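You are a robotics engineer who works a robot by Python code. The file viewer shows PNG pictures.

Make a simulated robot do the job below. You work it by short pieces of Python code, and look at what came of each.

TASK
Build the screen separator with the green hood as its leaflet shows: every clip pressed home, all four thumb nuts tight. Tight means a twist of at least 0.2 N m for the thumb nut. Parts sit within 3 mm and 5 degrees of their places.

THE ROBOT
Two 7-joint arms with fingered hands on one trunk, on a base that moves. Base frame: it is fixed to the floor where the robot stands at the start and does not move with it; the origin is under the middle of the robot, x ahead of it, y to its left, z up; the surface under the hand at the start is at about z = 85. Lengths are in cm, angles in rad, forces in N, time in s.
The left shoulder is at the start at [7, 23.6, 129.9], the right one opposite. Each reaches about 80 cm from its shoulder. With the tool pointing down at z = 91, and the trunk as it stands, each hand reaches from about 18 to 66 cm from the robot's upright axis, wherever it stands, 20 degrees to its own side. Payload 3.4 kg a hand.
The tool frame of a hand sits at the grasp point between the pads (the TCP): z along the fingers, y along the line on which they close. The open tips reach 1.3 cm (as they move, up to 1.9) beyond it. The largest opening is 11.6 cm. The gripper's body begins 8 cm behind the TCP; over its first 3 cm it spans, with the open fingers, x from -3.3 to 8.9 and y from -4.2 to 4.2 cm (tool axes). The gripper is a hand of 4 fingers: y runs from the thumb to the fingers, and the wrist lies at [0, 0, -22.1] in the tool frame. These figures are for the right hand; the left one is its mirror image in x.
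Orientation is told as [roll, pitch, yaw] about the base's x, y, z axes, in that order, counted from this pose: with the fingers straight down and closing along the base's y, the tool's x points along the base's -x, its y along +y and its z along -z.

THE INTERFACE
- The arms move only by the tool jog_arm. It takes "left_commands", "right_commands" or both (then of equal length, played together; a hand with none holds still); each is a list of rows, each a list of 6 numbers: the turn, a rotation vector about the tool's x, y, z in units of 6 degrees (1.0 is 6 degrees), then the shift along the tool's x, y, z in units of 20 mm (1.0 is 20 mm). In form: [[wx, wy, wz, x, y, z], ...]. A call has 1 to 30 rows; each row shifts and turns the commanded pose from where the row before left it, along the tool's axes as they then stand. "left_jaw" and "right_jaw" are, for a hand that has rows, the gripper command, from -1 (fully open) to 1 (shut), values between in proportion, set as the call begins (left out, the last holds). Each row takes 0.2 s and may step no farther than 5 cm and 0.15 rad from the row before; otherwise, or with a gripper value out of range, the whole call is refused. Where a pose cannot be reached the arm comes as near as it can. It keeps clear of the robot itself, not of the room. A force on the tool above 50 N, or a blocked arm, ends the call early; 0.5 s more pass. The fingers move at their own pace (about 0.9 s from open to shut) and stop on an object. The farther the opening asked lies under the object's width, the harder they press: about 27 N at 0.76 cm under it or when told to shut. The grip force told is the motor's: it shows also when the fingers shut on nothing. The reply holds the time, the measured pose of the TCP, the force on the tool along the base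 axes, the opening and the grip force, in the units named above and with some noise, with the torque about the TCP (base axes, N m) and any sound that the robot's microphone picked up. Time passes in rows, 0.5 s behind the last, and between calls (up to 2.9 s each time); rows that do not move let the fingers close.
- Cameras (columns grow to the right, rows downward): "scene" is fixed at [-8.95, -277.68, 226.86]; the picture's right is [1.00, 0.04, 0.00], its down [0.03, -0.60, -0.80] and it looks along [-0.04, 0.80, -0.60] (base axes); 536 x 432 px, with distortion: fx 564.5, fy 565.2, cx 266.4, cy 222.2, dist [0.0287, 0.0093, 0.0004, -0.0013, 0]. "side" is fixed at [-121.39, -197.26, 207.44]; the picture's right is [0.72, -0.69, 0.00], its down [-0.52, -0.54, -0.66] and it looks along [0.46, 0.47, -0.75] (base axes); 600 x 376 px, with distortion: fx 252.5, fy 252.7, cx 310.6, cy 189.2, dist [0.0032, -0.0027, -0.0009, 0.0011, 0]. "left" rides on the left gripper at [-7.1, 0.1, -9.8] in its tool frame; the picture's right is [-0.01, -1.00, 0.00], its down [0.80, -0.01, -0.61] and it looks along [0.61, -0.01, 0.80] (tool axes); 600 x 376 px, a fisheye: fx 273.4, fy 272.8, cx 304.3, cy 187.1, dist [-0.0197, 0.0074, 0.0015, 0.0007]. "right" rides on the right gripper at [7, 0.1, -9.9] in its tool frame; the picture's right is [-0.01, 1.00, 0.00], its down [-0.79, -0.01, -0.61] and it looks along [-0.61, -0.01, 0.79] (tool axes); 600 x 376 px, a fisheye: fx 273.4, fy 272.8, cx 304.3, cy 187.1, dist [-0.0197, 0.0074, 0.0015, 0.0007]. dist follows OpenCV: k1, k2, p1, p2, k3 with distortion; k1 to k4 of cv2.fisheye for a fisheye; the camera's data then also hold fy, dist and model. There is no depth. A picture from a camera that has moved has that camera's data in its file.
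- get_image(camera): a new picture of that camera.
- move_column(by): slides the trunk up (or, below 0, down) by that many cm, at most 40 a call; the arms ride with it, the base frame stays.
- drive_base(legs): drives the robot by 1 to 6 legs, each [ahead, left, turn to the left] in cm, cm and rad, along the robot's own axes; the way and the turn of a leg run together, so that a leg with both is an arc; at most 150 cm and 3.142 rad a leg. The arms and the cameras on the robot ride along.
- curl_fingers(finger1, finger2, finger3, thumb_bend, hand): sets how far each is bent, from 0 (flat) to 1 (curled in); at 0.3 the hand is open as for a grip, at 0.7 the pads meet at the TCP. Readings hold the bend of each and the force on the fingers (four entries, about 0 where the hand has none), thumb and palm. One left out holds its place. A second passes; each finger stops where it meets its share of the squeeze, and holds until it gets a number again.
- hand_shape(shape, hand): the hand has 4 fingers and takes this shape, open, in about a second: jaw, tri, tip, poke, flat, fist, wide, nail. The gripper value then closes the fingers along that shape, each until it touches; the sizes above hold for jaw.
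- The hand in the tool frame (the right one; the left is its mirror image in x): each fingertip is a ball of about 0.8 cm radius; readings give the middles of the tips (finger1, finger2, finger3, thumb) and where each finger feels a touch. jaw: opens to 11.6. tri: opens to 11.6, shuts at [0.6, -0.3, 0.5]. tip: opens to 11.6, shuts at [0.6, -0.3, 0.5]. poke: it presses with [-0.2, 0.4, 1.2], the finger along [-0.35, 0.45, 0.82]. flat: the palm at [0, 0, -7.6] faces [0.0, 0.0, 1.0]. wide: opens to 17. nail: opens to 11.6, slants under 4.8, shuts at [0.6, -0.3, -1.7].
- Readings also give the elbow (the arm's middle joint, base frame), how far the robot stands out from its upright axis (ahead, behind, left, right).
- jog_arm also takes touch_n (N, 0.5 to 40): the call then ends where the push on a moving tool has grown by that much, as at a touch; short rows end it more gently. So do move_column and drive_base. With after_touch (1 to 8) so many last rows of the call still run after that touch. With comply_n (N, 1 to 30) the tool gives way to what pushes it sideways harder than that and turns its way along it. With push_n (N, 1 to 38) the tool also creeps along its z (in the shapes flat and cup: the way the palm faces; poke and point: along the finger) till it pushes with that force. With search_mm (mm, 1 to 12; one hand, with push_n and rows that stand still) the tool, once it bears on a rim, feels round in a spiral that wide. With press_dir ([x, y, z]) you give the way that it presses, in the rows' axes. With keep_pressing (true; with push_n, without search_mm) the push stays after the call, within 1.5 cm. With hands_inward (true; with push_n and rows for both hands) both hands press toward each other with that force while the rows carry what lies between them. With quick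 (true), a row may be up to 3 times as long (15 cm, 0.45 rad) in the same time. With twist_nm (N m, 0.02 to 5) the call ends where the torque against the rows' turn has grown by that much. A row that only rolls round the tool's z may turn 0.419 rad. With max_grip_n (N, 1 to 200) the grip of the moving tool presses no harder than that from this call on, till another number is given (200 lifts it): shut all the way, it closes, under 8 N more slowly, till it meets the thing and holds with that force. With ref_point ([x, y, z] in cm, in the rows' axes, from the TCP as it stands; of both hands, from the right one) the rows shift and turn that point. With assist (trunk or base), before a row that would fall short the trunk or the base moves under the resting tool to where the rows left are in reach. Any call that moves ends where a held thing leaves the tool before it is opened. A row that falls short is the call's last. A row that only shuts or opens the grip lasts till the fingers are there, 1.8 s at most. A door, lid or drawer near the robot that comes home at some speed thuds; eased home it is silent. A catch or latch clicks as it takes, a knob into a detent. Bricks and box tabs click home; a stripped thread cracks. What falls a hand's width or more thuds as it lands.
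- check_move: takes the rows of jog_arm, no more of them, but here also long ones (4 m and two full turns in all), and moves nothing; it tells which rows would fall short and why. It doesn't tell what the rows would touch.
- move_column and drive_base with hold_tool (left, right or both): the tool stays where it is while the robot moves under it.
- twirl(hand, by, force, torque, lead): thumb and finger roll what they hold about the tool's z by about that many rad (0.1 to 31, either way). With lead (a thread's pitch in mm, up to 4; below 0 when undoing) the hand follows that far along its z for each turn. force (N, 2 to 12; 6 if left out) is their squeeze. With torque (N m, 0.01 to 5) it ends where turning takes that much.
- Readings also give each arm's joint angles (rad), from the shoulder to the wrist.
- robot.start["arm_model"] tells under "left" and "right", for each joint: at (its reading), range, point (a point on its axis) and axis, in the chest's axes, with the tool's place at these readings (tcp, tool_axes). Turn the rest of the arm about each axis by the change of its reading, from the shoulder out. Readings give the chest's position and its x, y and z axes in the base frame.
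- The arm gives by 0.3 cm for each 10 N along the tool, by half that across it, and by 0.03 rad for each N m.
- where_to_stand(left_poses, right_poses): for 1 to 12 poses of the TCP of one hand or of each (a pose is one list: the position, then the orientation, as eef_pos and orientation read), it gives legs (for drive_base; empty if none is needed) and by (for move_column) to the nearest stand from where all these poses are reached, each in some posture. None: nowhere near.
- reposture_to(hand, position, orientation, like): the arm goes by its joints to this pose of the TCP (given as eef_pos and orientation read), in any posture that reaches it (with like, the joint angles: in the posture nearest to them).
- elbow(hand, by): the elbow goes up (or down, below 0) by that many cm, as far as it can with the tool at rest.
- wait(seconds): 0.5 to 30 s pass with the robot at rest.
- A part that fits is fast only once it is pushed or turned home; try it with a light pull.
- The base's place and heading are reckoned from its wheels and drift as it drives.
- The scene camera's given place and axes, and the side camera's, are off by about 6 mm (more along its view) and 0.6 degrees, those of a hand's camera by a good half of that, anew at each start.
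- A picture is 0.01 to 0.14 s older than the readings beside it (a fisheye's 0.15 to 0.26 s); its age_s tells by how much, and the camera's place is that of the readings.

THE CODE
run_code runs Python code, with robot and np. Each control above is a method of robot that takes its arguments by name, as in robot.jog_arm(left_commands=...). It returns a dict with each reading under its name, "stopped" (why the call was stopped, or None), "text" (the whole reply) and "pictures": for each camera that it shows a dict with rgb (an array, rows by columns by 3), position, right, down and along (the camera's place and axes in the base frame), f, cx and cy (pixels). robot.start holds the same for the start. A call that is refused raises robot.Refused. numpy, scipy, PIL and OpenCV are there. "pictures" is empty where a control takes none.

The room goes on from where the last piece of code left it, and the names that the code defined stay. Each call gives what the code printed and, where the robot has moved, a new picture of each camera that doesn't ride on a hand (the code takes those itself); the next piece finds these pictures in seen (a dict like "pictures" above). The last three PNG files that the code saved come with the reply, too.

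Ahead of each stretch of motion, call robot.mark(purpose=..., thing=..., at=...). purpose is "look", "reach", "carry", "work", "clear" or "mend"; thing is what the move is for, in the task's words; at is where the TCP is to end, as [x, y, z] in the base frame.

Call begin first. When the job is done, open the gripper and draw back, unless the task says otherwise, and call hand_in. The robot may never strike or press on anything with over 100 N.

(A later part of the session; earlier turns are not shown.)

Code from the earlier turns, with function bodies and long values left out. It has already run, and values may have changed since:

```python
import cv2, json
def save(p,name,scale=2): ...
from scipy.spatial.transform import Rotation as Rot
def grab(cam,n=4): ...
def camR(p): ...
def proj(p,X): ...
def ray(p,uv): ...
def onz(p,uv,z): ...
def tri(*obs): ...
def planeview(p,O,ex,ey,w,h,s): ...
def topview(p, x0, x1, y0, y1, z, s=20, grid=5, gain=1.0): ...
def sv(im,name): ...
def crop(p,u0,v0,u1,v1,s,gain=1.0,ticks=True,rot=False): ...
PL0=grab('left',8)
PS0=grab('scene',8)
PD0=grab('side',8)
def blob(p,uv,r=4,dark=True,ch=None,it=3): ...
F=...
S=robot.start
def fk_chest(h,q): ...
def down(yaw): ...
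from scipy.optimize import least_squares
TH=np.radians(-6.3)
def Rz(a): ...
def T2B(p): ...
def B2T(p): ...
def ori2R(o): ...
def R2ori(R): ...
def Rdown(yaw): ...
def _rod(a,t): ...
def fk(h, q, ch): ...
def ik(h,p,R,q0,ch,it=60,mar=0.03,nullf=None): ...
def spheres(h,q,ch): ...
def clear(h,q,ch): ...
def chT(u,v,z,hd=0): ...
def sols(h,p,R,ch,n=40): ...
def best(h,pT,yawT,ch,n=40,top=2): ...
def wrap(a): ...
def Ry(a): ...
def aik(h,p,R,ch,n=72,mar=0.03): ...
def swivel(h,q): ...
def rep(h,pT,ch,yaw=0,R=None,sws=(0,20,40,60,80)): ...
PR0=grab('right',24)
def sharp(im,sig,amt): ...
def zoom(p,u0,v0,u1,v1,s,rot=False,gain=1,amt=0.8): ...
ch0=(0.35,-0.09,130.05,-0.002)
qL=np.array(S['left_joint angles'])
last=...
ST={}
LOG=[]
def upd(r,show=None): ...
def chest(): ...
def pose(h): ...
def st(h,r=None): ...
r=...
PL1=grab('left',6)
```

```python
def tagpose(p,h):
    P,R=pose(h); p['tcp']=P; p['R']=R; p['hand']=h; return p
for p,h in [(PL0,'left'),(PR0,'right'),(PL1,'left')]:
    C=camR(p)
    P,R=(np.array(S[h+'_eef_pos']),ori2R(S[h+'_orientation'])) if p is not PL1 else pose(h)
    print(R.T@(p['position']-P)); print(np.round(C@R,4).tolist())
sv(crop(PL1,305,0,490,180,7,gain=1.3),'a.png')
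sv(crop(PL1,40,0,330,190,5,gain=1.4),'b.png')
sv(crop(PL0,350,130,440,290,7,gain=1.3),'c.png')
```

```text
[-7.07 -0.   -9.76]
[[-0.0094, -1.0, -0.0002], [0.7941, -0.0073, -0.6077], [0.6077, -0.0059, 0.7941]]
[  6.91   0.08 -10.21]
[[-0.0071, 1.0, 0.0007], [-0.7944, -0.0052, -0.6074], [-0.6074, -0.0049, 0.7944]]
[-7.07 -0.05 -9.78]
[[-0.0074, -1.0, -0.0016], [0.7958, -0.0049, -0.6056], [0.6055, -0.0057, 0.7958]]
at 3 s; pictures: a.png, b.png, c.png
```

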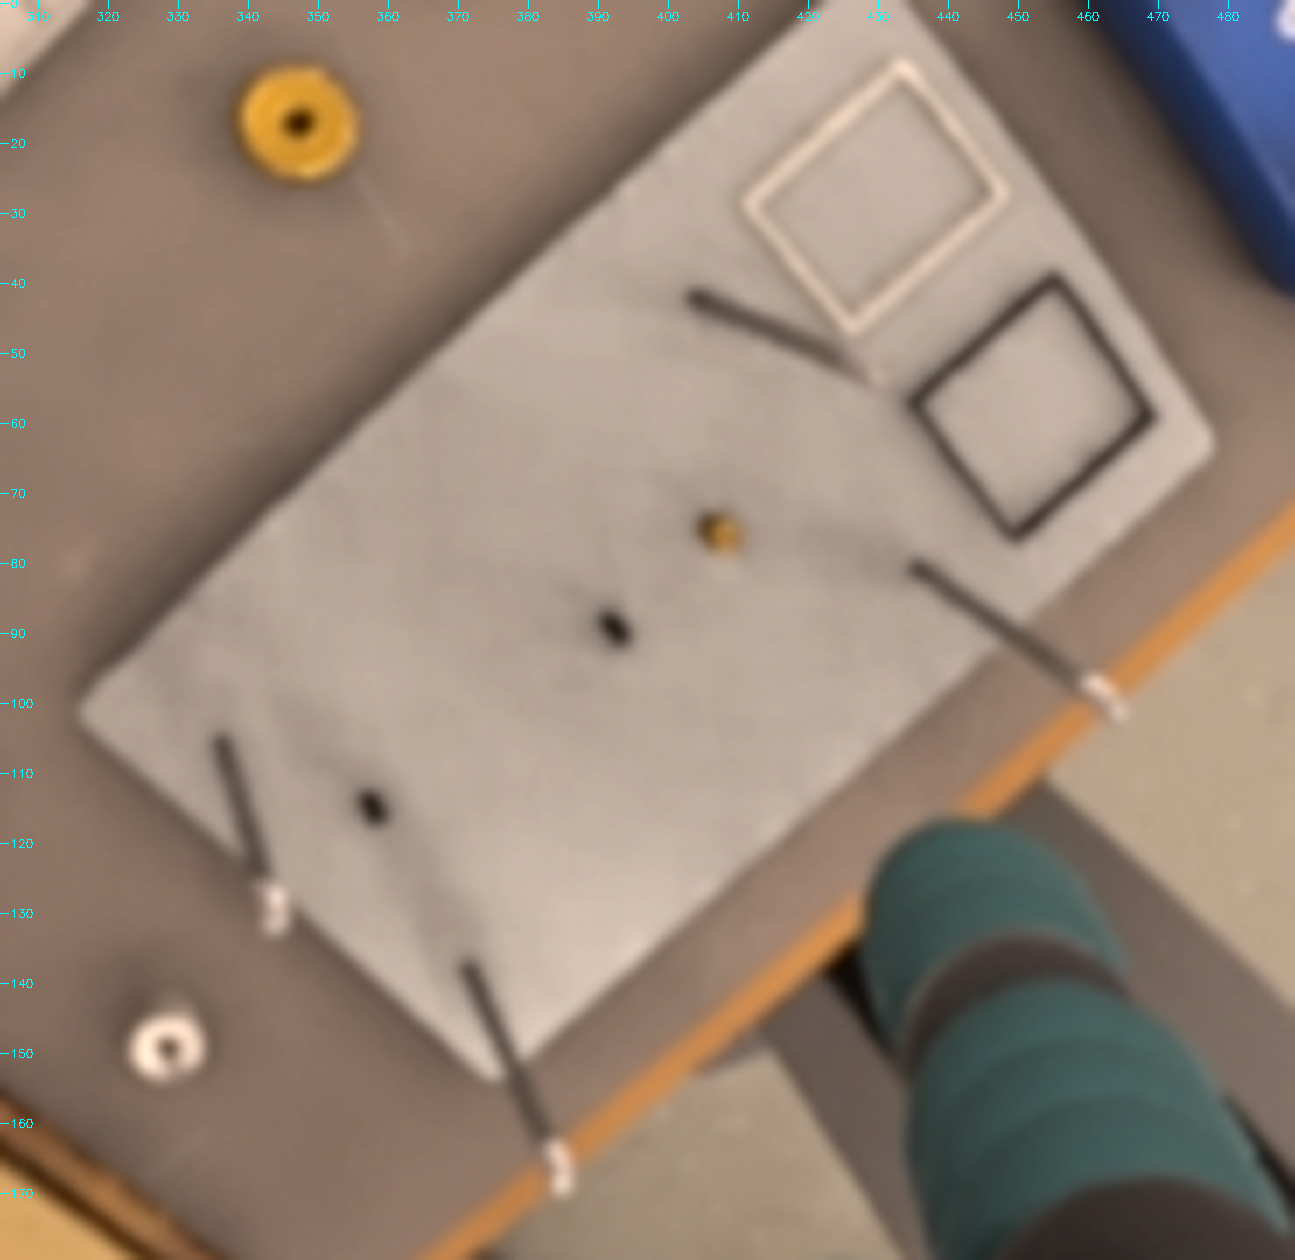

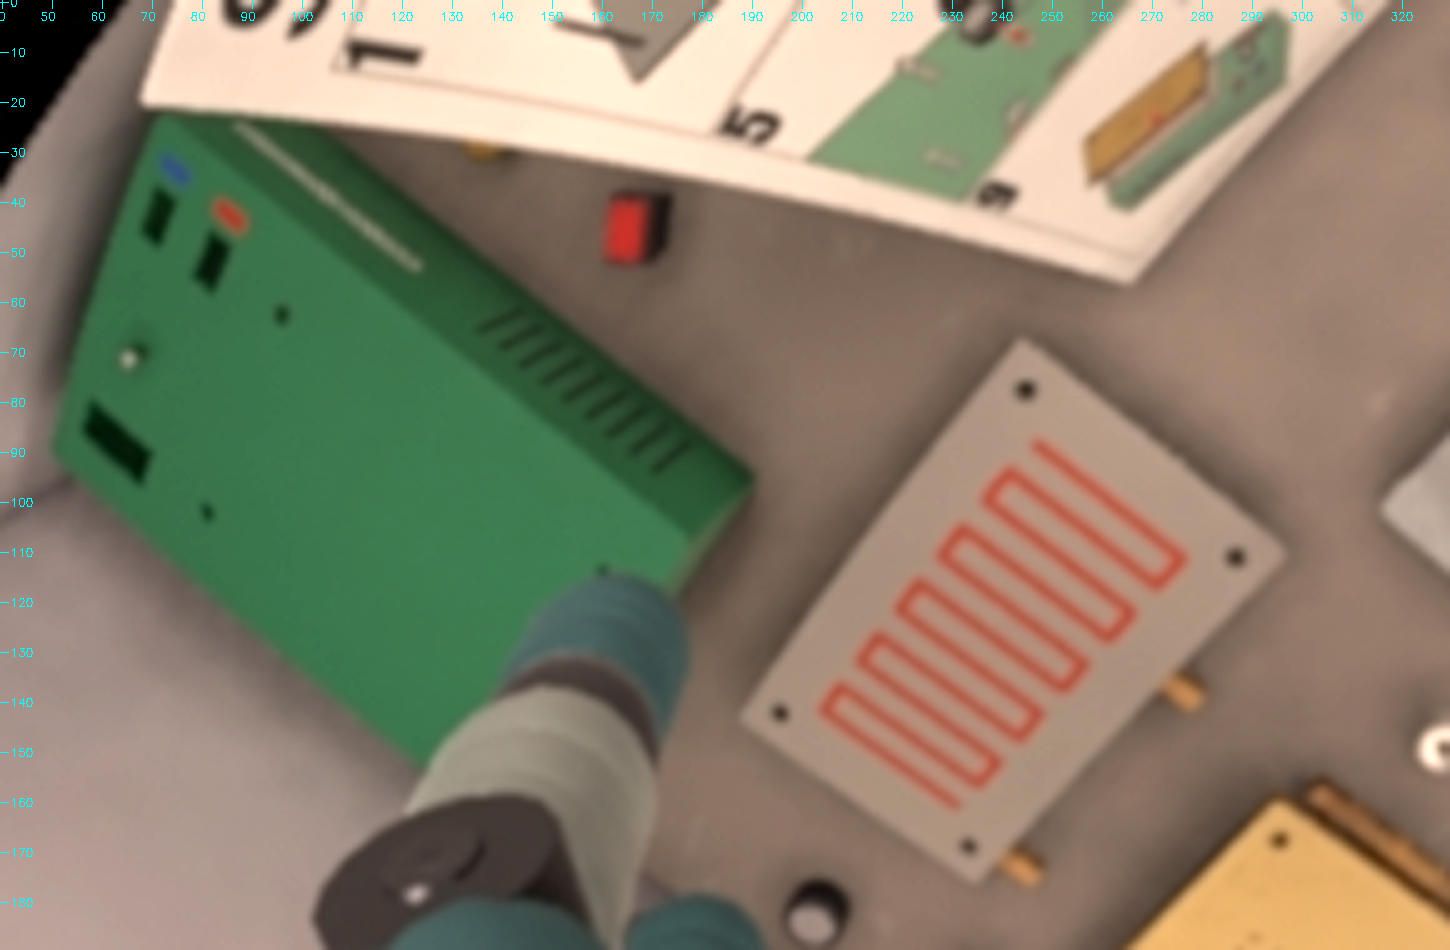

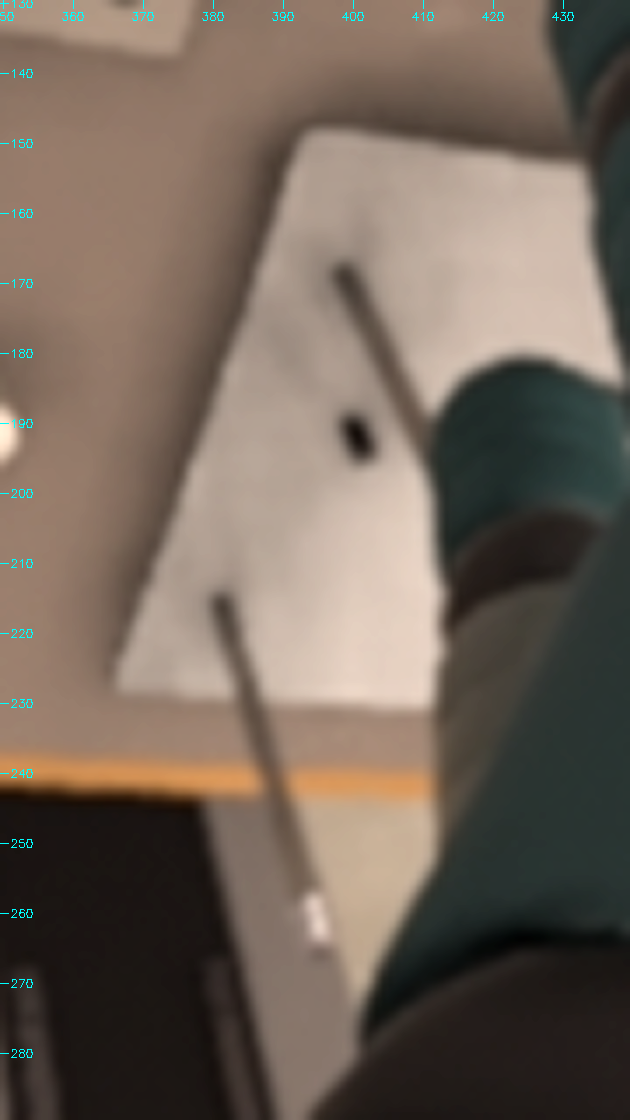

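```python
for i in range(3):
    p=robot.get_image(camera='right')['pictures']['right']; print(p['position'],np.round(p['along'],4),p['age_s'])
VIEWS={}; OBS={}
def addview(name,p,h,stance):
    VIEWS[name]=dict(p=p,h=h,stance=stance); OBS.setdefault(name,{})
addview('L0',PL0,'left',0); addview('R0',PR0,'right',0); addview('L1',PL1,'left',0)
def ob(view,name,uv,r=None,dark=True,sig=None):
    p=VIEWS[view]['p']; u=blob(p,uv,r,dark) if r else np.array(uv,float)
    if r and np.linalg.norm(u-uv)>1.8: print('moved',view,name,uv,u)
    OBS[view][name]=(u,sig or (0.2 if r else 0.5))
for k,(a,b,r1,r2) in F.items():
    if k=='gold1': b=(552.5,113)
    if k=='heat1': b=(517.7,141.3)
    if k=='heat2': b=(465,126.3)
    ob('L0',k,a,r1); ob('R0',k,b,r2)
ob('L0','heat3',(245,38),5); ob('L0','heat4',(385,58.5),5); ob('R0','heat3',(500.7,175.5),3)
for k,uv,r in [('heat4',(244.7,77.5),3.5),('heat2',(286.7,111),3.5),('heat3',(195.6,142.2),3.5),('heat1',(233.3,169),3),('gold2',(295.5,167.7),3),('gold3',(330,192),3),('gold1',(249.5,214.5),3),('gold4',(282,233),3),('nutA',(347.2,17),4),('spB',(328.7,149.3),2.5),('spC',(236,198),2),('peg1',(357.7,115),5),('peg2',(392.3,89.3),5)]: ob('L1',k,uv,r)
ob('R0','peg1',(447,70),5); ob('R0','peg2',(408.7,55),5); ob('L0','peg1',(400.7,192.3),6)
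for v,d in {'L1':dict(bBL=(315.6,101.3),bFL=(375.3,154.5),bFR=(478.6,62.7),wBL=(411.5,28.7),wBR=(433.5,8.5),wFR=(448,27),wFL=(426.3,46.5),kBL=(434.8,57),kBR=(455.2,39),kFR=(469.5,58.8),kFL=(449.6,76.8),nip=(407.4,75.6),sBLb=(336.4,105.7),sBLt=(344,131.7),sFLb=(371.5,138),sFLt=(385.2,168.8),sFRb=(435.7,80.8),sFRt=(464.3,101),sBRb=(403.8,42),sBRt=(430,53.6),leafBL=(266,56.5),leafTL=(67.5,20.3)),
 'R0':dict(bBL=(450,109.3),bFL=(472.5,28),bBR=(300,85.6),wBL=(344.7,77.4),wBR=(309,73.2),wFR=(312,48.3),wFL=(348,52.6),kBL=(350.3,36.8),kBR=(315,32.5),kFR=(318.2,3),kFL=(354.4,8),nip=(387.7,50.4),sBLb=(447.2,91.3),sBLt=(476,112.7),sFLb=(460.2,42),sFLt=(493.8,54.3),sFRb=(369.3,17.6),sFRt=(390.3,21.2),sBRb=(360,73.2),sBRt=(376.2,92.6)),
 'L0':dict(bBL=(393,147.6),bFL=(366,228.5),sBLb=(398.8,168.5),sFLb=(381.3,215.5),sFLt=(395.6,263.8),leafBL=(420,69))}.items():
    for k,uv in d.items(): ob(v,k,uv)
MN={'left':(np.array([-7.08,0.05,-9.79]),None),'right':(np.array([7,0.1,-9.9]),None)}
MERR={'left':np.zeros(6),'right':np.zeros(6)}; SERR={0:np.zeros(3)}; VERR={}; PTS={}
def corr(p,h,me,se=None,ve=None,piv=None):
    q={k:v for k,v in p.items()}
    C=camR(p); pos=p['position']+C.T@me[:3]; C=Rot.from_rotvec(me[3:]).as_matrix()@C
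    if ve is not None: pos=pos+ve[:3]; C=C@Rot.from_rotvec(ve[3:]).as_matrix().T
    if se is not None:
        Rr=Rz(se[2]); pv=np.array([40.,0,0]); pos=Rr@(pos-pv)+pv+[se[0],se[1],0]; C=C@Rr.T
    q['position']=pos; q['right'],q['down'],q['along']=C; return q
def cv_(name):
    V=VIEWS[name]; return corr(V['p'],V['h'],MERR[V['h']],SERR.get(V['stance']),VERR.get(name))
ZPRI={}; EXTRA=[]
def BA(views=None,verbose=True,fixpts=()):
    views=views or list(VIEWS)
    cnt={}
    for v in views:
        for k in OBS[v]: cnt[k]=cnt.get(k,0)+1
    names=[k for k in cnt if (cnt[k]>=2 or k in ZPRI) and k not in fixpts]
    for k in names:
        if k not in PTS:
            o=[(cv_(v),OBS[v][k][0]) for v in views if k in OBS[v]]
            PTS[k]=onz(*o[0],ZPRI[k][0]) if k in ZPRI else tri(*o)[0]
    sts=sorted({VIEWS[v]['stance'] for v in views}-{0})
    x0=np.r_[MERR['left'],MERR['right'],np.ravel([SERR.get(s,np.zeros(3)) for s in sts]),np.ravel([VERR.get(v,np.zeros(6)) for v in views]),np.ravel([PTS[k] for k in names])]
    n1=12+3*len(sts); n2=n1+6*len(views)
    def unpack(x):
        me={'left':x[:6],'right':x[6:12]}; se={0:np.zeros(3)}; se.update({s:x[12+3*i:15+3*i] for i,s in enumerate(sts)})
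        ve={v:x[n1+6*i:n1+6*i+6] for i,v in enumerate(views)}; P={k:x[n2+3*i:n2+3*i+3] for i,k in enumerate(names)}
        for k in fixpts: P[k]=PTS[k]
        return me,se,ve,P
    ks={v:[k for k in OBS[v] if k in names or k in fixpts] for v in views}
    def res(x,det=False):
        me,se,ve,P=unpack(x); out=[]; D={}
        for h in me: out.append(me[h]/np.array([.25,.25,.35,.006,.006,.006]))
        for s in sts: out.append(se[s]/np.array([2,2,.03]))
        for v in views:
            V=VIEWS[v]; out.append(ve[v]/np.array([.06,.06,.06,.0015,.0015,.0015]))
            if not ks[v]: continue
            c=corr(V['p'],V['h'],me[V['h']],se[V['stance']],ve[v])
            e=proj(c,np.array([P[k] for k in ks[v]]))-np.array([OBS[v][k][0] for k in ks[v]])
            D[v]=e; out.append((e/np.array([OBS[v][k][1] for k in ks[v]])[:,None]).ravel())
        for k in ZPRI:
            if k in names: out.append([(P[k][2]-ZPRI[k][0])/ZPRI[k][1]])
        for f in EXTRA:
            try: out.append(np.ravel(f(P,me)))
            except KeyError: pass
        return D if det else np.concatenate(out)
    s=least_squares(res,x0,loss='soft_l1',f_scale=2.0,x_scale='jac',max_nfev=40)
    me,se,ve,P=unpack(s.x); MERR.update(me); SERR.update(se); VERR.update(ve); PTS.update(P)
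    if verbose:
        D=res(s.x,True); cov=np.linalg.pinv(s.jac.T@s.jac); sd=np.sqrt(np.diag(cov))
        for i,h in enumerate(me): print(h,np.round(me[h],4).tolist(),'sd',np.round(sd[6*i:6*i+6],4).tolist())
        print({k:np.round(se[k],4).tolist() for k in sts})
        for v in D: print(v,'rms %.2f'%np.sqrt((D[v]**2).mean()),np.round(ve[v],3).tolist(),[(k,np.round(e,1).tolist()) for k,e in zip(ks[v],D[v]) if np.linalg.norm(e)>1.2])
def showpts(names=None):
    for k in (names or PTS): print(k,B2T(PTS[k]),end=' | ')
    print()
BA(); showpts()
```

```text
[ 29.97 -18.02 126.91] [ 0.61 -0.01 -0.8 ] 0.24
[ 29.97 -18.02 126.91] [ 0.61 -0.01 -0.8 ] 0.24
[ 29.97 -18.02 126.91] [ 0.61 -0.01 -0.8 ] 0.24
left [-0.1341, 0.2585, -0.2124, 0.0022, -0.0028, -0.003] sd [0.1495, 0.2101, 0.2344, 0.0031, 0.0032, 0.0039]
right [-0.0178, -0.3634, 0.1076, -0.0058, -0.0014, 0.0015] sd [0.1858, 0.2262, 0.2367, 0.0039, 0.0037, 0.0039]
{}
L0 rms 0.11 [-0.004, -0.014, -0.002, -0.0, -0.0, -0.001] []
R0 rms 0.12 [-0.012, -0.001, -0.013, 0.0, 0.0, 0.0] []
L1 rms 0.19 [0.016, 0.015, 0.015, 0.0, 0.0, 0.001] []
gold1 [36.72 39.32 86.19] | gold2 [36.96 23.79 86.28] | gold3 [28.11 23.67 86.31] | gold4 [27.84 39.2  86.22] | heat1 [45.56 31.91 85.9 ] | heat2 [45.23 16.39 85.99] | nutA [48.7  -1.4  85.75] | spA [49.7  -7.26 86.21] | spB [35.   17.1  86.05] | spC [41.23 37.78 85.9 ] | heat3 [54.41 31.69 85.86] | heat4 [54.08 16.17 85.95] | peg1 [36.12  8.96 86.28] | bBL [42.78 12.12 85.66] | bFL [27.78 12.05 85.87] | sBLb [39.75 10.35 85.8 ] | sFLb [30.86 10.33 85.84] | sFLt [30.87 10.3  95.39] | leafBL [53.68 11.46 85.39] | peg2 [35.35  1.72 86.27] | wBL [40.73 -7.48 86.31] | wBR [ 40.78 -12.82  86.13] | wFR [ 36.88 -12.83  86.18] | wFL [36.83 -7.54 86.12] | kBL [34.39 -7.57 86.  ] | kBR [ 34.44 -12.66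  86.09] | kFR [ 29.95 -12.74  86.23] | kFL [29.9  -7.62 86.16] | nip [35.37 -1.74 86.34] | sBLt [39.67 10.41 95.33] | sFRb [30.91 -5.18 85.77] | sFRt [31.   -5.09 95.81] | sBRb [39.8  -5.14 85.77] | sBRt [39.83 -5.07 95.84] |
at 3 s; pictures: none, as the robot has not moved
```

```python
c0,c1,r0=cv_('L0'),cv_('L1'),cv_('R0')
def onx(p,uv,x):
    r=ray(p,uv); return p['position']+r*(x-p['position'][0])/r[0]
print('column',[onx(c0,uv,-5.5) for uv in [(330,245),(334,300),(397,250),(401,272)]])
print('edge',[B2T(onz(c0,uv,85)) for uv in [(290,238),(350,241.5),(400,243)]],[B2T(onz(c1,uv,85)) for uv in [(372,180),(420,138.5),(489,77)]])
r_=ray(c1,(67.5,20.3)); X=[c1['position']+r_*t for t in np.linspace(10,40,301)]
i=np.argmin([abs(np.linalg.norm(x-PTS['leafBL'])-29.7) for x in X[:200]]); 
for x in X[::15]: print(B2T(x),round(np.linalg.norm(x-PTS['leafBL']),1),end=';')
print()
print(B2T(tri((c1,(67.5,20.3)),(PD0,(310,42.3)))[0]),B2T(tri((c1,(67.5,20.3)),(PS0,(443,76.3)))[0]))
print('hood bottom',B2T(onz(c1,(190.5,95.5),85)),'top',[B2T(onz(c1,uv,91.5)) for uv in [(177.5,107),(49.5,89),(71,23),(96,62.5),(81,102),(160,113.5)]])
print('red',B2T(onz(c1,(165,45),87.5)),'nut',B2T(onz(c1,(136,28),85.7)),'back corner',B2T(onz(c1,(54,97),85)))
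```

```text
column [array([-5.5 , 10.46, 60.12]), array([-5.5 , 10.66, 80.06]), array([ -5.5 , -11.15,  63.14]), array([ -5.5 , -10.39,  71.85])]
edge [array([23.32, 24.03, 85.  ]), array([23.44, 13.6 , 85.  ]), array([23.56,  3.99, 85.  ])] [array([23.17, 16.58, 85.  ]), array([23.46,  3.88, 85.  ]), array([ 23.57, -14.78,  85.  ])]
[ 60.28   6.14 121.11] 36.7;[ 61.19   6.73 120.07] 35.8;[ 62.1    7.32 119.04] 34.9;[ 63.01   7.9  118.  ] 34.1;[ 63.92   8.49 116.96] 33.3;[ 64.83   9.08 115.92] 32.6;[ 65.74   9.66 114.88] 31.9;[ 66.64  10.25 113.84] 31.3;[ 67.55  10.84 112.8 ] 30.7;[ 68.46  11.42 111.76] 30.2;[ 69.37  12.01 110.72] 29.8;[ 70.28  12.6  109.68] 29.4;[ 71.19  13.19 108.65] 29.2;[ 72.1   13.77 107.61] 28.9;[ 73.01  14.36 106.57] 28.8;[ 73.91  14.95 105.53] 28.8;[ 74.82  15.53 104.49] 28.8;[ 75.73  16.12 103.45] 28.9;[ 76.64  16.71 102.41] 29.1;[ 77.55  17.29 101.37] 29.3;[ 78.46  17.88 100.33] 29.6;
[ 68.78  10.86 112.54] [ 68.37  11.24 112.5 ]
hood bottom [59.94 24.84 85.  ] top [array([59.89, 24.3 , 91.5 ]), array([86.07, 37.05, 91.5 ]), array([85.15, 22.91, 91.5 ]), array([76.75, 26.21, 91.5 ]), array([77.28, 34.81, 91.5 ]), array([61.9 , 27.09, 91.5 ])]
red [67.97 18.83 87.5 ] nut [75.19 19.94 85.7 ] back corner [89.73 44.31 85.  ]
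at 3 s; pictures: none, as the robot has not moved
```

```python
CUR=dict(stance=0)
def leg_to(u,v,hd):
    # target in true table frame, using current stance correction
    se=SERR.get(CUR['stance'],np.zeros(3))
    x,y,h=ST['robot x, y, heading']; pv=np.array([40.,0,0])
    cur=Rz(se[2])@(np.array([x,y,0])-pv)+pv+[se[0],se[1],0]; h=h+se[2]
    d=Rz(-h)@(T2B([u,v,0])-cur); D=TH+np.radians(hd)-h
    if abs(D)<1e-4: return [float(d[0]),float(d[1]),0.0]
    M=np.array([[np.sin(D),-(1-np.cos(D))],[1-np.cos(D),np.sin(D)]])/D
    a=np.linalg.solve(M,d[:2]); return [float(a[0]),float(a[1]),float(D)]
def drive(u,v,hd,h='left',**kw):
    lg=leg_to(u,v,hd); print('leg',np.round(lg,3))
    r=upd(robot.drive_base(legs=[lg],**kw),h)
    s=CUR['stance']; n=max(SERR)+1; SERR[n]=SERR[s].copy(); CUR['stance']=n
    print('odo',ST['robot x, y, heading'],'stance',n)
    return r
robot.mark(purpose='reach',thing='circuit board',at=T2B([61,-33,118]).tolist())
r=drive(19.5,-6,-35)
PL2=grab('left',6); PR2=grab('right',12); save(PL2,'a.png'); save(PR2,'b.png')
```

```text
leg [20.91 -0.91 -0.72]
left t 5.4 T [ 62.57 -32.02 118.02] rpyT [  0.     0.   -89.21] F [0.7, -1.2, 0.2] M [-0.02, 0.02, -0.02] open 11.59 gf 0.1 ff [0.0, 0.1, 0.0, 0.1, 0.0, 0.0]
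    q [ 2.13  0.18 -2.02  1.34  2.18 -1.42  1.59] sw 56 elbT [ 60.12  -1.76 143.31] {'leaf': (13.9, 'hand'), 'wallL': (27.2, 'upper'), 'wallB': (22.8, 'hand')} chestT [ 20.34  -6.01 129.96] hd -34.0
odo [19.15, -8.21, -0.704] stance 1
at 5 s; pictures: scene, side, a.png, b.png
```

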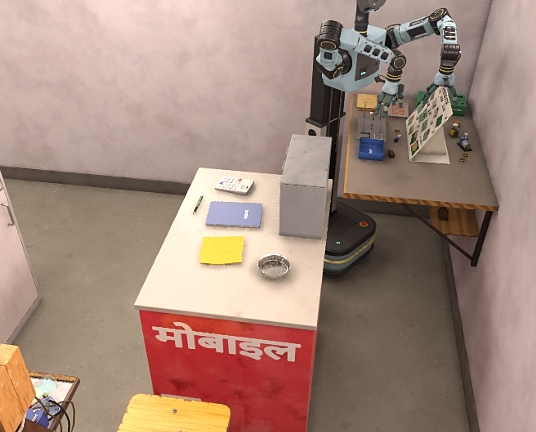

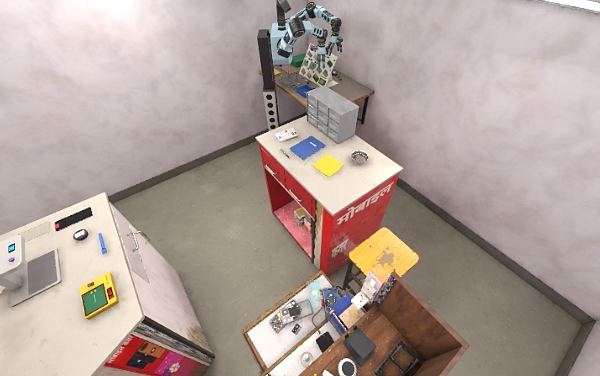

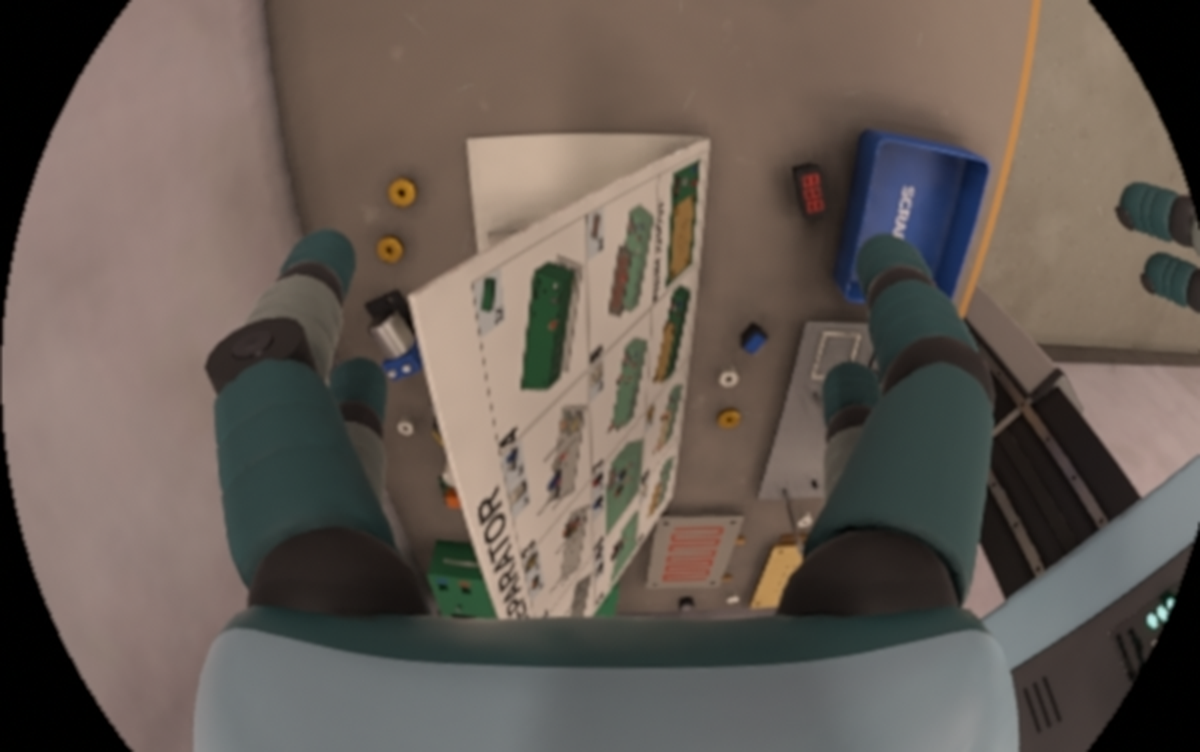

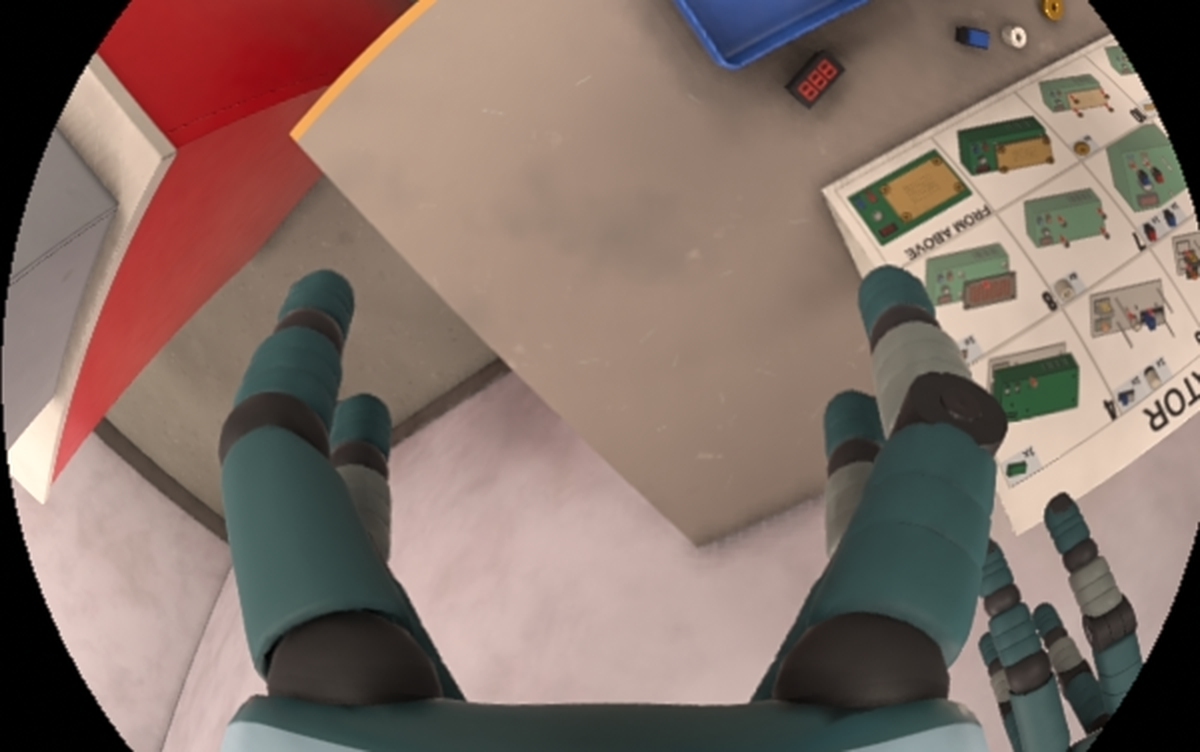

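```python
addview('L2',PL2,'left',1); addview('R2',PR2,'right',1)
ob('L2','nutA',(364.5,209),2.2); ob('L2','spA',(364,189.3),2); ob('R2','spA',(507.5,18),2.5); ob('R2','nutA',(526,4.5),2.2)
def overlay(p,pts,u0,v0,u1,v1,s,gain=1.3,lines=()):
    im=crop(p,u0,v0,u1,v1,s,gain)
    f=lambda uv:(int(round((uv[0]-u0+.5)*s-.5)),int(round((uv[1]-v0+.5)*s-.5)))
    for k,X in pts.items():
        c=f(proj(p,X))
        if 0<=c[0]<im.shape[1] and 0<=c[1]<im.shape[0]:
            cv2.drawMarker(im,c,(255,0,255),cv2.MARKER_CROSS,9,1); cv2.putText(im,k,(c[0]+6,c[1]-5),0,0.38,(255,0,255),1)
    for ln in lines:
        ln=np.asarray(ln,float); L_=np.concatenate([np.linspace(ln[i],ln[i+1],8) for i in range(len(ln)-1)])
        uv=(proj(p,L_)-[u0,v0]+.5)*s-.5
        cv2.polylines(im,[np.round(uv*16).astype(np.int32)],False,(0,255,0),1,cv2.LINE_AA,4)
    return im
sv(overlay(cv_('L2'),PTS,310,140,450,315,6),'a.png')
sv(crop(PL2,170,55,380,230,6,1.3),'b.png')
from scipy.spatial.transform import Slerp
def se_(): return SERR.get(CUR['stance'],np.zeros(3))
def O2T(p,R=None):
    se=se_(); pv=np.array([40.,0,0]); q=B2T(Rz(se[2])@(np.asarray(p,float)-pv)+pv+[se[0],se[1],0])
    return q if R is None else (q,Rz(se[2]-TH)@R)
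def T2O(p,R=None):
    se=se_(); pv=np.array([40.,0,0]); q=Rz(-se[2])@(T2B(p)-pv-[se[0],se[1],0])+pv
    return q if R is None else (q,Rz(TH-se[2])@R)
def poseT(h): return O2T(*pose(h))
def RT(yaw,tilt=None):
    R=Rdown(np.radians(yaw))
    return R if tilt is None else Rot.from_rotvec(np.radians(tilt)).as_matrix()@R
def path(p0,R0_,wps,step=3.5,rstep=0.13,blend=3.0,ease=True):
    # wps: list of (pos,R); returns list of poses, corners rounded
    P=[np.array(p0,float)]+[np.array(w[0],float) for w in wps]; Rs=[R0_]+[w[1] for w in wps]
    cost=[max(np.linalg.norm(P[i+1]-P[i])/step,Rot.from_matrix(Rs[i].T@Rs[i+1]).magnitude()/rstep,1e-6) for i in range(len(wps))]
    cs=np.r_[0,np.cumsum(cost)]; sl=Slerp(cs,Rot.from_matrix(np.array(Rs))); Pa=np.array(P)
    lin=lambda s:np.array([np.interp(s,cs,Pa[:,k]) for k in range(3)])
    tot=cs[-1]; n=max(1,int(np.ceil(tot-1e-6)))
    if ease and n>=2:
        w=np.ones(n+1); w[0]=w[-1]=0.5; ss=np.cumsum(w)/w.sum()*tot
    else: ss=np.arange(1,n+1)/n*tot
    out=[]
    for s in ss:
        b=min(blend/step,s,tot-s); p=np.mean([lin(x) for x in np.linspace(s-b,s+b,9)],0) if b>1e-6 else lin(s)
        out.append((p,sl(min(s,tot)).as_matrix()))
    return out
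def rows_of(p0,R0_,poses):
    rows=[]; p,R=np.array(p0,float),R0_
    for p1,R1 in poses:
        rows.append((np.r_[Rot.from_matrix(R.T@R1).as_rotvec()/np.radians(6),R.T@(p1-p)/2]).tolist()); p,R=p1,R1
    return rows
p0,Rr=poseT('left'); ps=path(p0,Rr,[([79,-18,118],RT(-60))]); rows=rows_of(p0,Rr,ps)
r=robot.check_move(left_commands=rows); print(len(rows),r['text'])
pe,Re=T2O(*ps[-1]); print([pe+Re@np.array(t) for t in ST['left_fingertips']])
```

```text
8 every row is in reach
left fingertips at the last pose, as now bent (base frame): [[83.4, -25.8, 117.5], [81.8, -22.3, 117.5], [69.8, -27.6, 117.5], [71.3, -31.1, 117.5]]
[array([ 83.34, -25.63, 117.47]), array([ 81.81, -22.14, 117.42]), array([ 69.76, -27.42, 117.47]), array([ 71.27, -30.92, 117.49])]
at 5 s; pictures: scene, side, a.png, b.png
```

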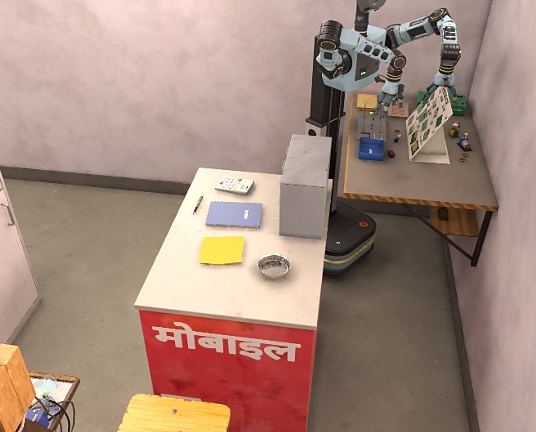

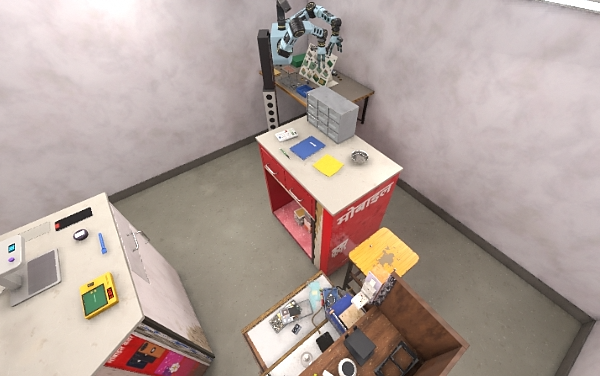

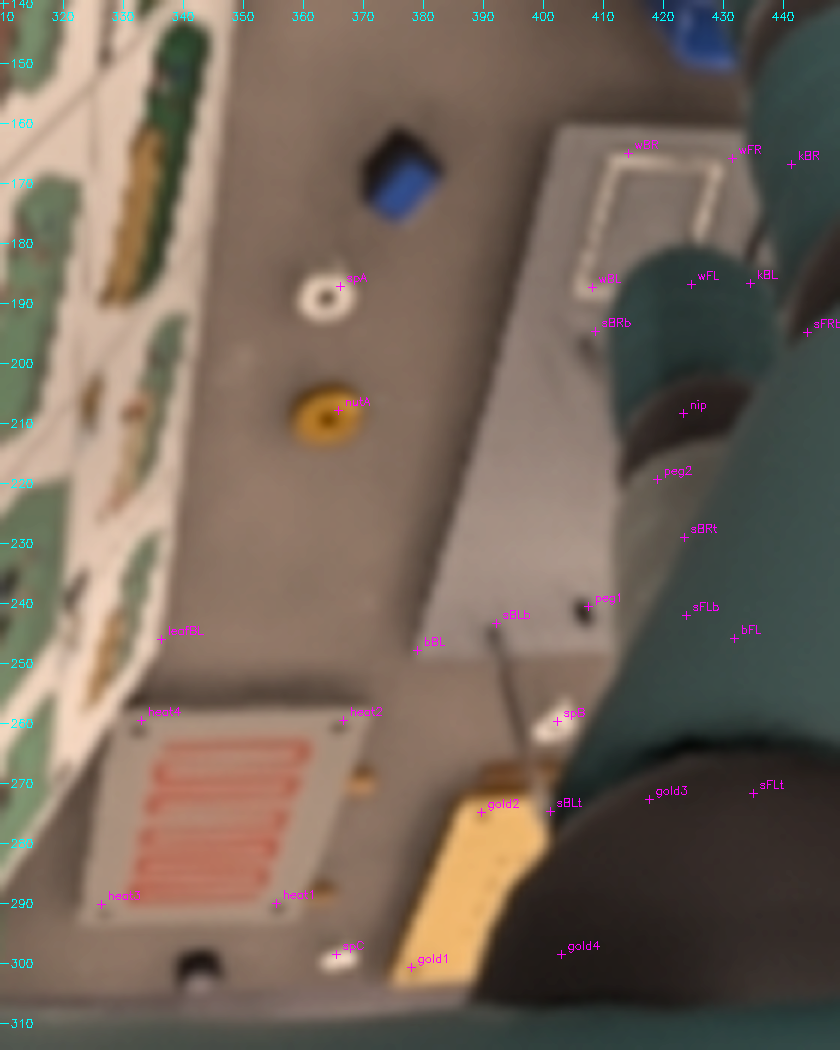

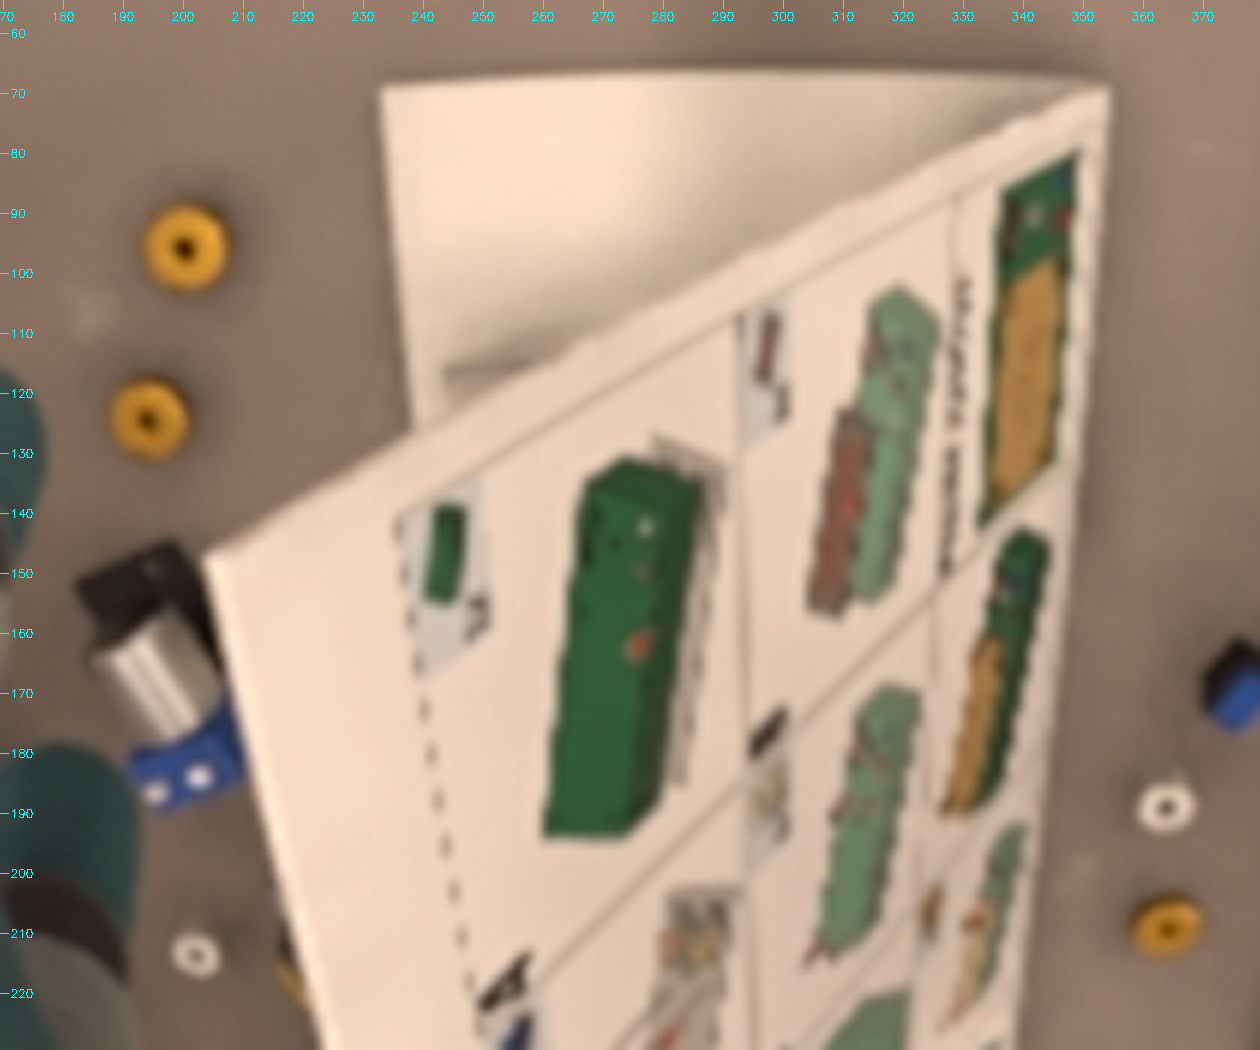

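```python
for k,uv,r in [('heat4',(332.5,261.2),2.5),('heat2',(366,260.6),2.5),('peg1',(406.7,241.4),4),('nut2',(200.3,95.9),3),('nut1',(194.2,124.6),3),('spD',(202.3,213.8),1.8)]: ob('L2',k,uv,r)
for k,uv in dict(wBR=(411.7,166),wFR=(429,166.7),wBL=(406.2,188.7),sBLb=(391.8,244.8),bBR=(402.7,160.3),bBL=(378,249),gold2=(389.3,276),leafTR=(203.8,147.3),leafBR=(354.5,69)).items(): ob('L2',k,uv)
ob('R0','leafBR',(200,141)); ob('R2','leafBR',(410.5,94)); ob('R2','leafTR',(508.5,267.5))
BA(); showpts(['leafTR','leafBR','leafBL','nutA','spA'])
def chestT():
    c=chest(); p=T2B(O2T(c[:3])); return (p[0],p[1],p[2],c[3]+se_()[2])
def st(h,r=None):
    p,R=poseT(h); q=np.array(ST[h+'_joint angles']); o=np.degrees(R2ori(R)); Fo=Rz(se_()[2]-TH)
    print(h,'t',ST['time'],'T',p,'rpyT',o,'F',Fo@ST[h+'_force'],'M',Fo@ST[h+'_moment'],'open',ST[h+'_opening'],'gf',ST[h+'_gripper_force'],'ff',ST[h+'_finger forces'])
    print('    q',q,'sw %.0f'%swivel(h,q),'elbT',O2T(ST[h+'_elbow']),clear(h,q,chestT()),'chestT',B2T(chestT()[:3]),'hd %.1f'%np.degrees(chestT()[3]-TH))
    if r is not None:
        if r.get('stopped'): print('    STOPPED:',r['stopped'])
        known=set(S.keys())
        ex=[l for l in r['text'].split('\n') if l.split(':')[0] not in known]
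        if ex: print('    ',ex)
CMD={}
def go(h,wps,step=3.5,rstep=0.13,blend=3.0,jaw=None,ease=True,hold=0,check=True,start=None,show=True,**kw):
    p0,Rr=start or poseT(h); ps=path(p0,Rr,wps,step,rstep,blend,ease); rows=rows_of(p0,Rr,ps)+[[0]*6]*hold
    if check:
        c=robot.check_move(**{h+'_commands':rows[:30]})
        if 'every row is in reach' not in c['text']: print(c['text']); raise RuntimeError('unreachable')
    a={h+'_commands':rows}
    if jaw is not None: a[h+'_jaw']=float(jaw)
    r=upd(robot.jog_arm(**a,**kw),h if show else None); CMD[h]=ps[-1]; return r
def mark(purpose,thing,pT): robot.mark(purpose=purpose,thing=thing,at=[round(float(x),1) for x in T2O(pT)])
def snap(name,h,n=6):
    p=grab(h,n); p['tcp'],p['R']=pose(h); addview(name,p,h,CUR['stance']); return p
def tv(p,u0,u1,v0,v1,z,s=20,grid=5,gain=1.3):
    im=planeview(p,T2B([u1,v1,z]),T2B([0,-1,0]),T2B([-1,0,0]),v1-v0,u1-u0,s)
    im=np.clip(im*gain,0,255).astype(np.uint8).copy()
    for x in np.arange(np.ceil(u0/grid)*grid,u1,grid):
        r=int(round((u1-x)*s)); cv2.line(im,(0,r),(12,r),(0,255,255),1); cv2.putText(im,'%g'%x,(14,r+4),0,0.4,(0,255,255),1)
        for y in np.arange(np.ceil(v0/grid)*grid,v1,grid):
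            cv2.drawMarker(im,(int(round((v1-y)*s)),r),(0,255,255),cv2.MARKER_CROSS,5,1)
    for y in np.arange(np.ceil(v0/grid)*grid,v1,grid):
        c=int(round((v1-y)*s)); cv2.line(im,(c,0),(c,12),(0,255,255),1); cv2.putText(im,'%g'%y,(c-10,24),0,0.4,(0,255,255),1)
    return im
mark('reach','circuit board',[79,-4,116])
go('left',[([79,-4,116],RT(-90))])
p=snap('L3','left'); save(p,'a.png'); sv(tv(cv_('L3'),68,92,-22,24,86,s=28),'b.png')
```

```text
left [0.0206, 0.3413, -0.2434, 0.0017, -0.0009, -0.0004] sd [0.1406, 0.2125, 0.2361, 0.0023, 0.0029, 0.0036]
right [-0.1407, -0.2844, 0.297, -0.0051, -0.0049, -0.0019] sd [0.187, 0.2088, 0.2431, 0.003, 0.0034, 0.0036]
{1: [-0.1126, -0.2955, -0.0112]}
L0 rms 0.11 [0.008, -0.012, 0.007, -0.0, -0.0, -0.001] []
R0 rms 0.16 [-0.072, 0.005, -0.03, -0.0, 0.001, 0.001] []
L1 rms 0.21 [0.061, 0.007, -0.003, 0.001, -0.001, 0.001] []
L2 rms 0.16 [-0.036, 0.049, 0.011, -0.0, 0.001, 0.0] []
R2 rms 0.43 [0.036, -0.049, 0.014, -0.0, -0.001, -0.001] []
leafTR [ 69.33 -30.23 111.29] | leafBR [ 53.97 -30.46  85.57] | leafBL [53.7  11.47 85.57] | nutA [48.75 -1.37 85.85] | spA [49.74 -7.2  86.29] | 
left t 8.8 T [ 79.02  -4.08 115.98] rpyT [ -0.11   0.   -89.74] F [0.24 0.63 0.7 ] M [-0.01  0.03  0.02] open 11.59 gf 0.0 ff [0.0, 0.0, 0.1, 0.1, 0.0, 0.1]
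    q [ 2.22  1.11 -2.13  1.69  1.84 -1.57  1.1 ] sw 79 elbT [ 62.4   21.81 137.29] {'leaf': (13.0, 'hand'), 'wallL': (14.6, 'elbow'), 'wallB': (6.4, 'hand')} chestT [ 20.08  -6.1  130.  ] hd -34.7
     ["left joints allow a turn about the tool's z of: [4.014, -1.92]"]
at 9 s; pictures: scene, side, a.png, b.png
```

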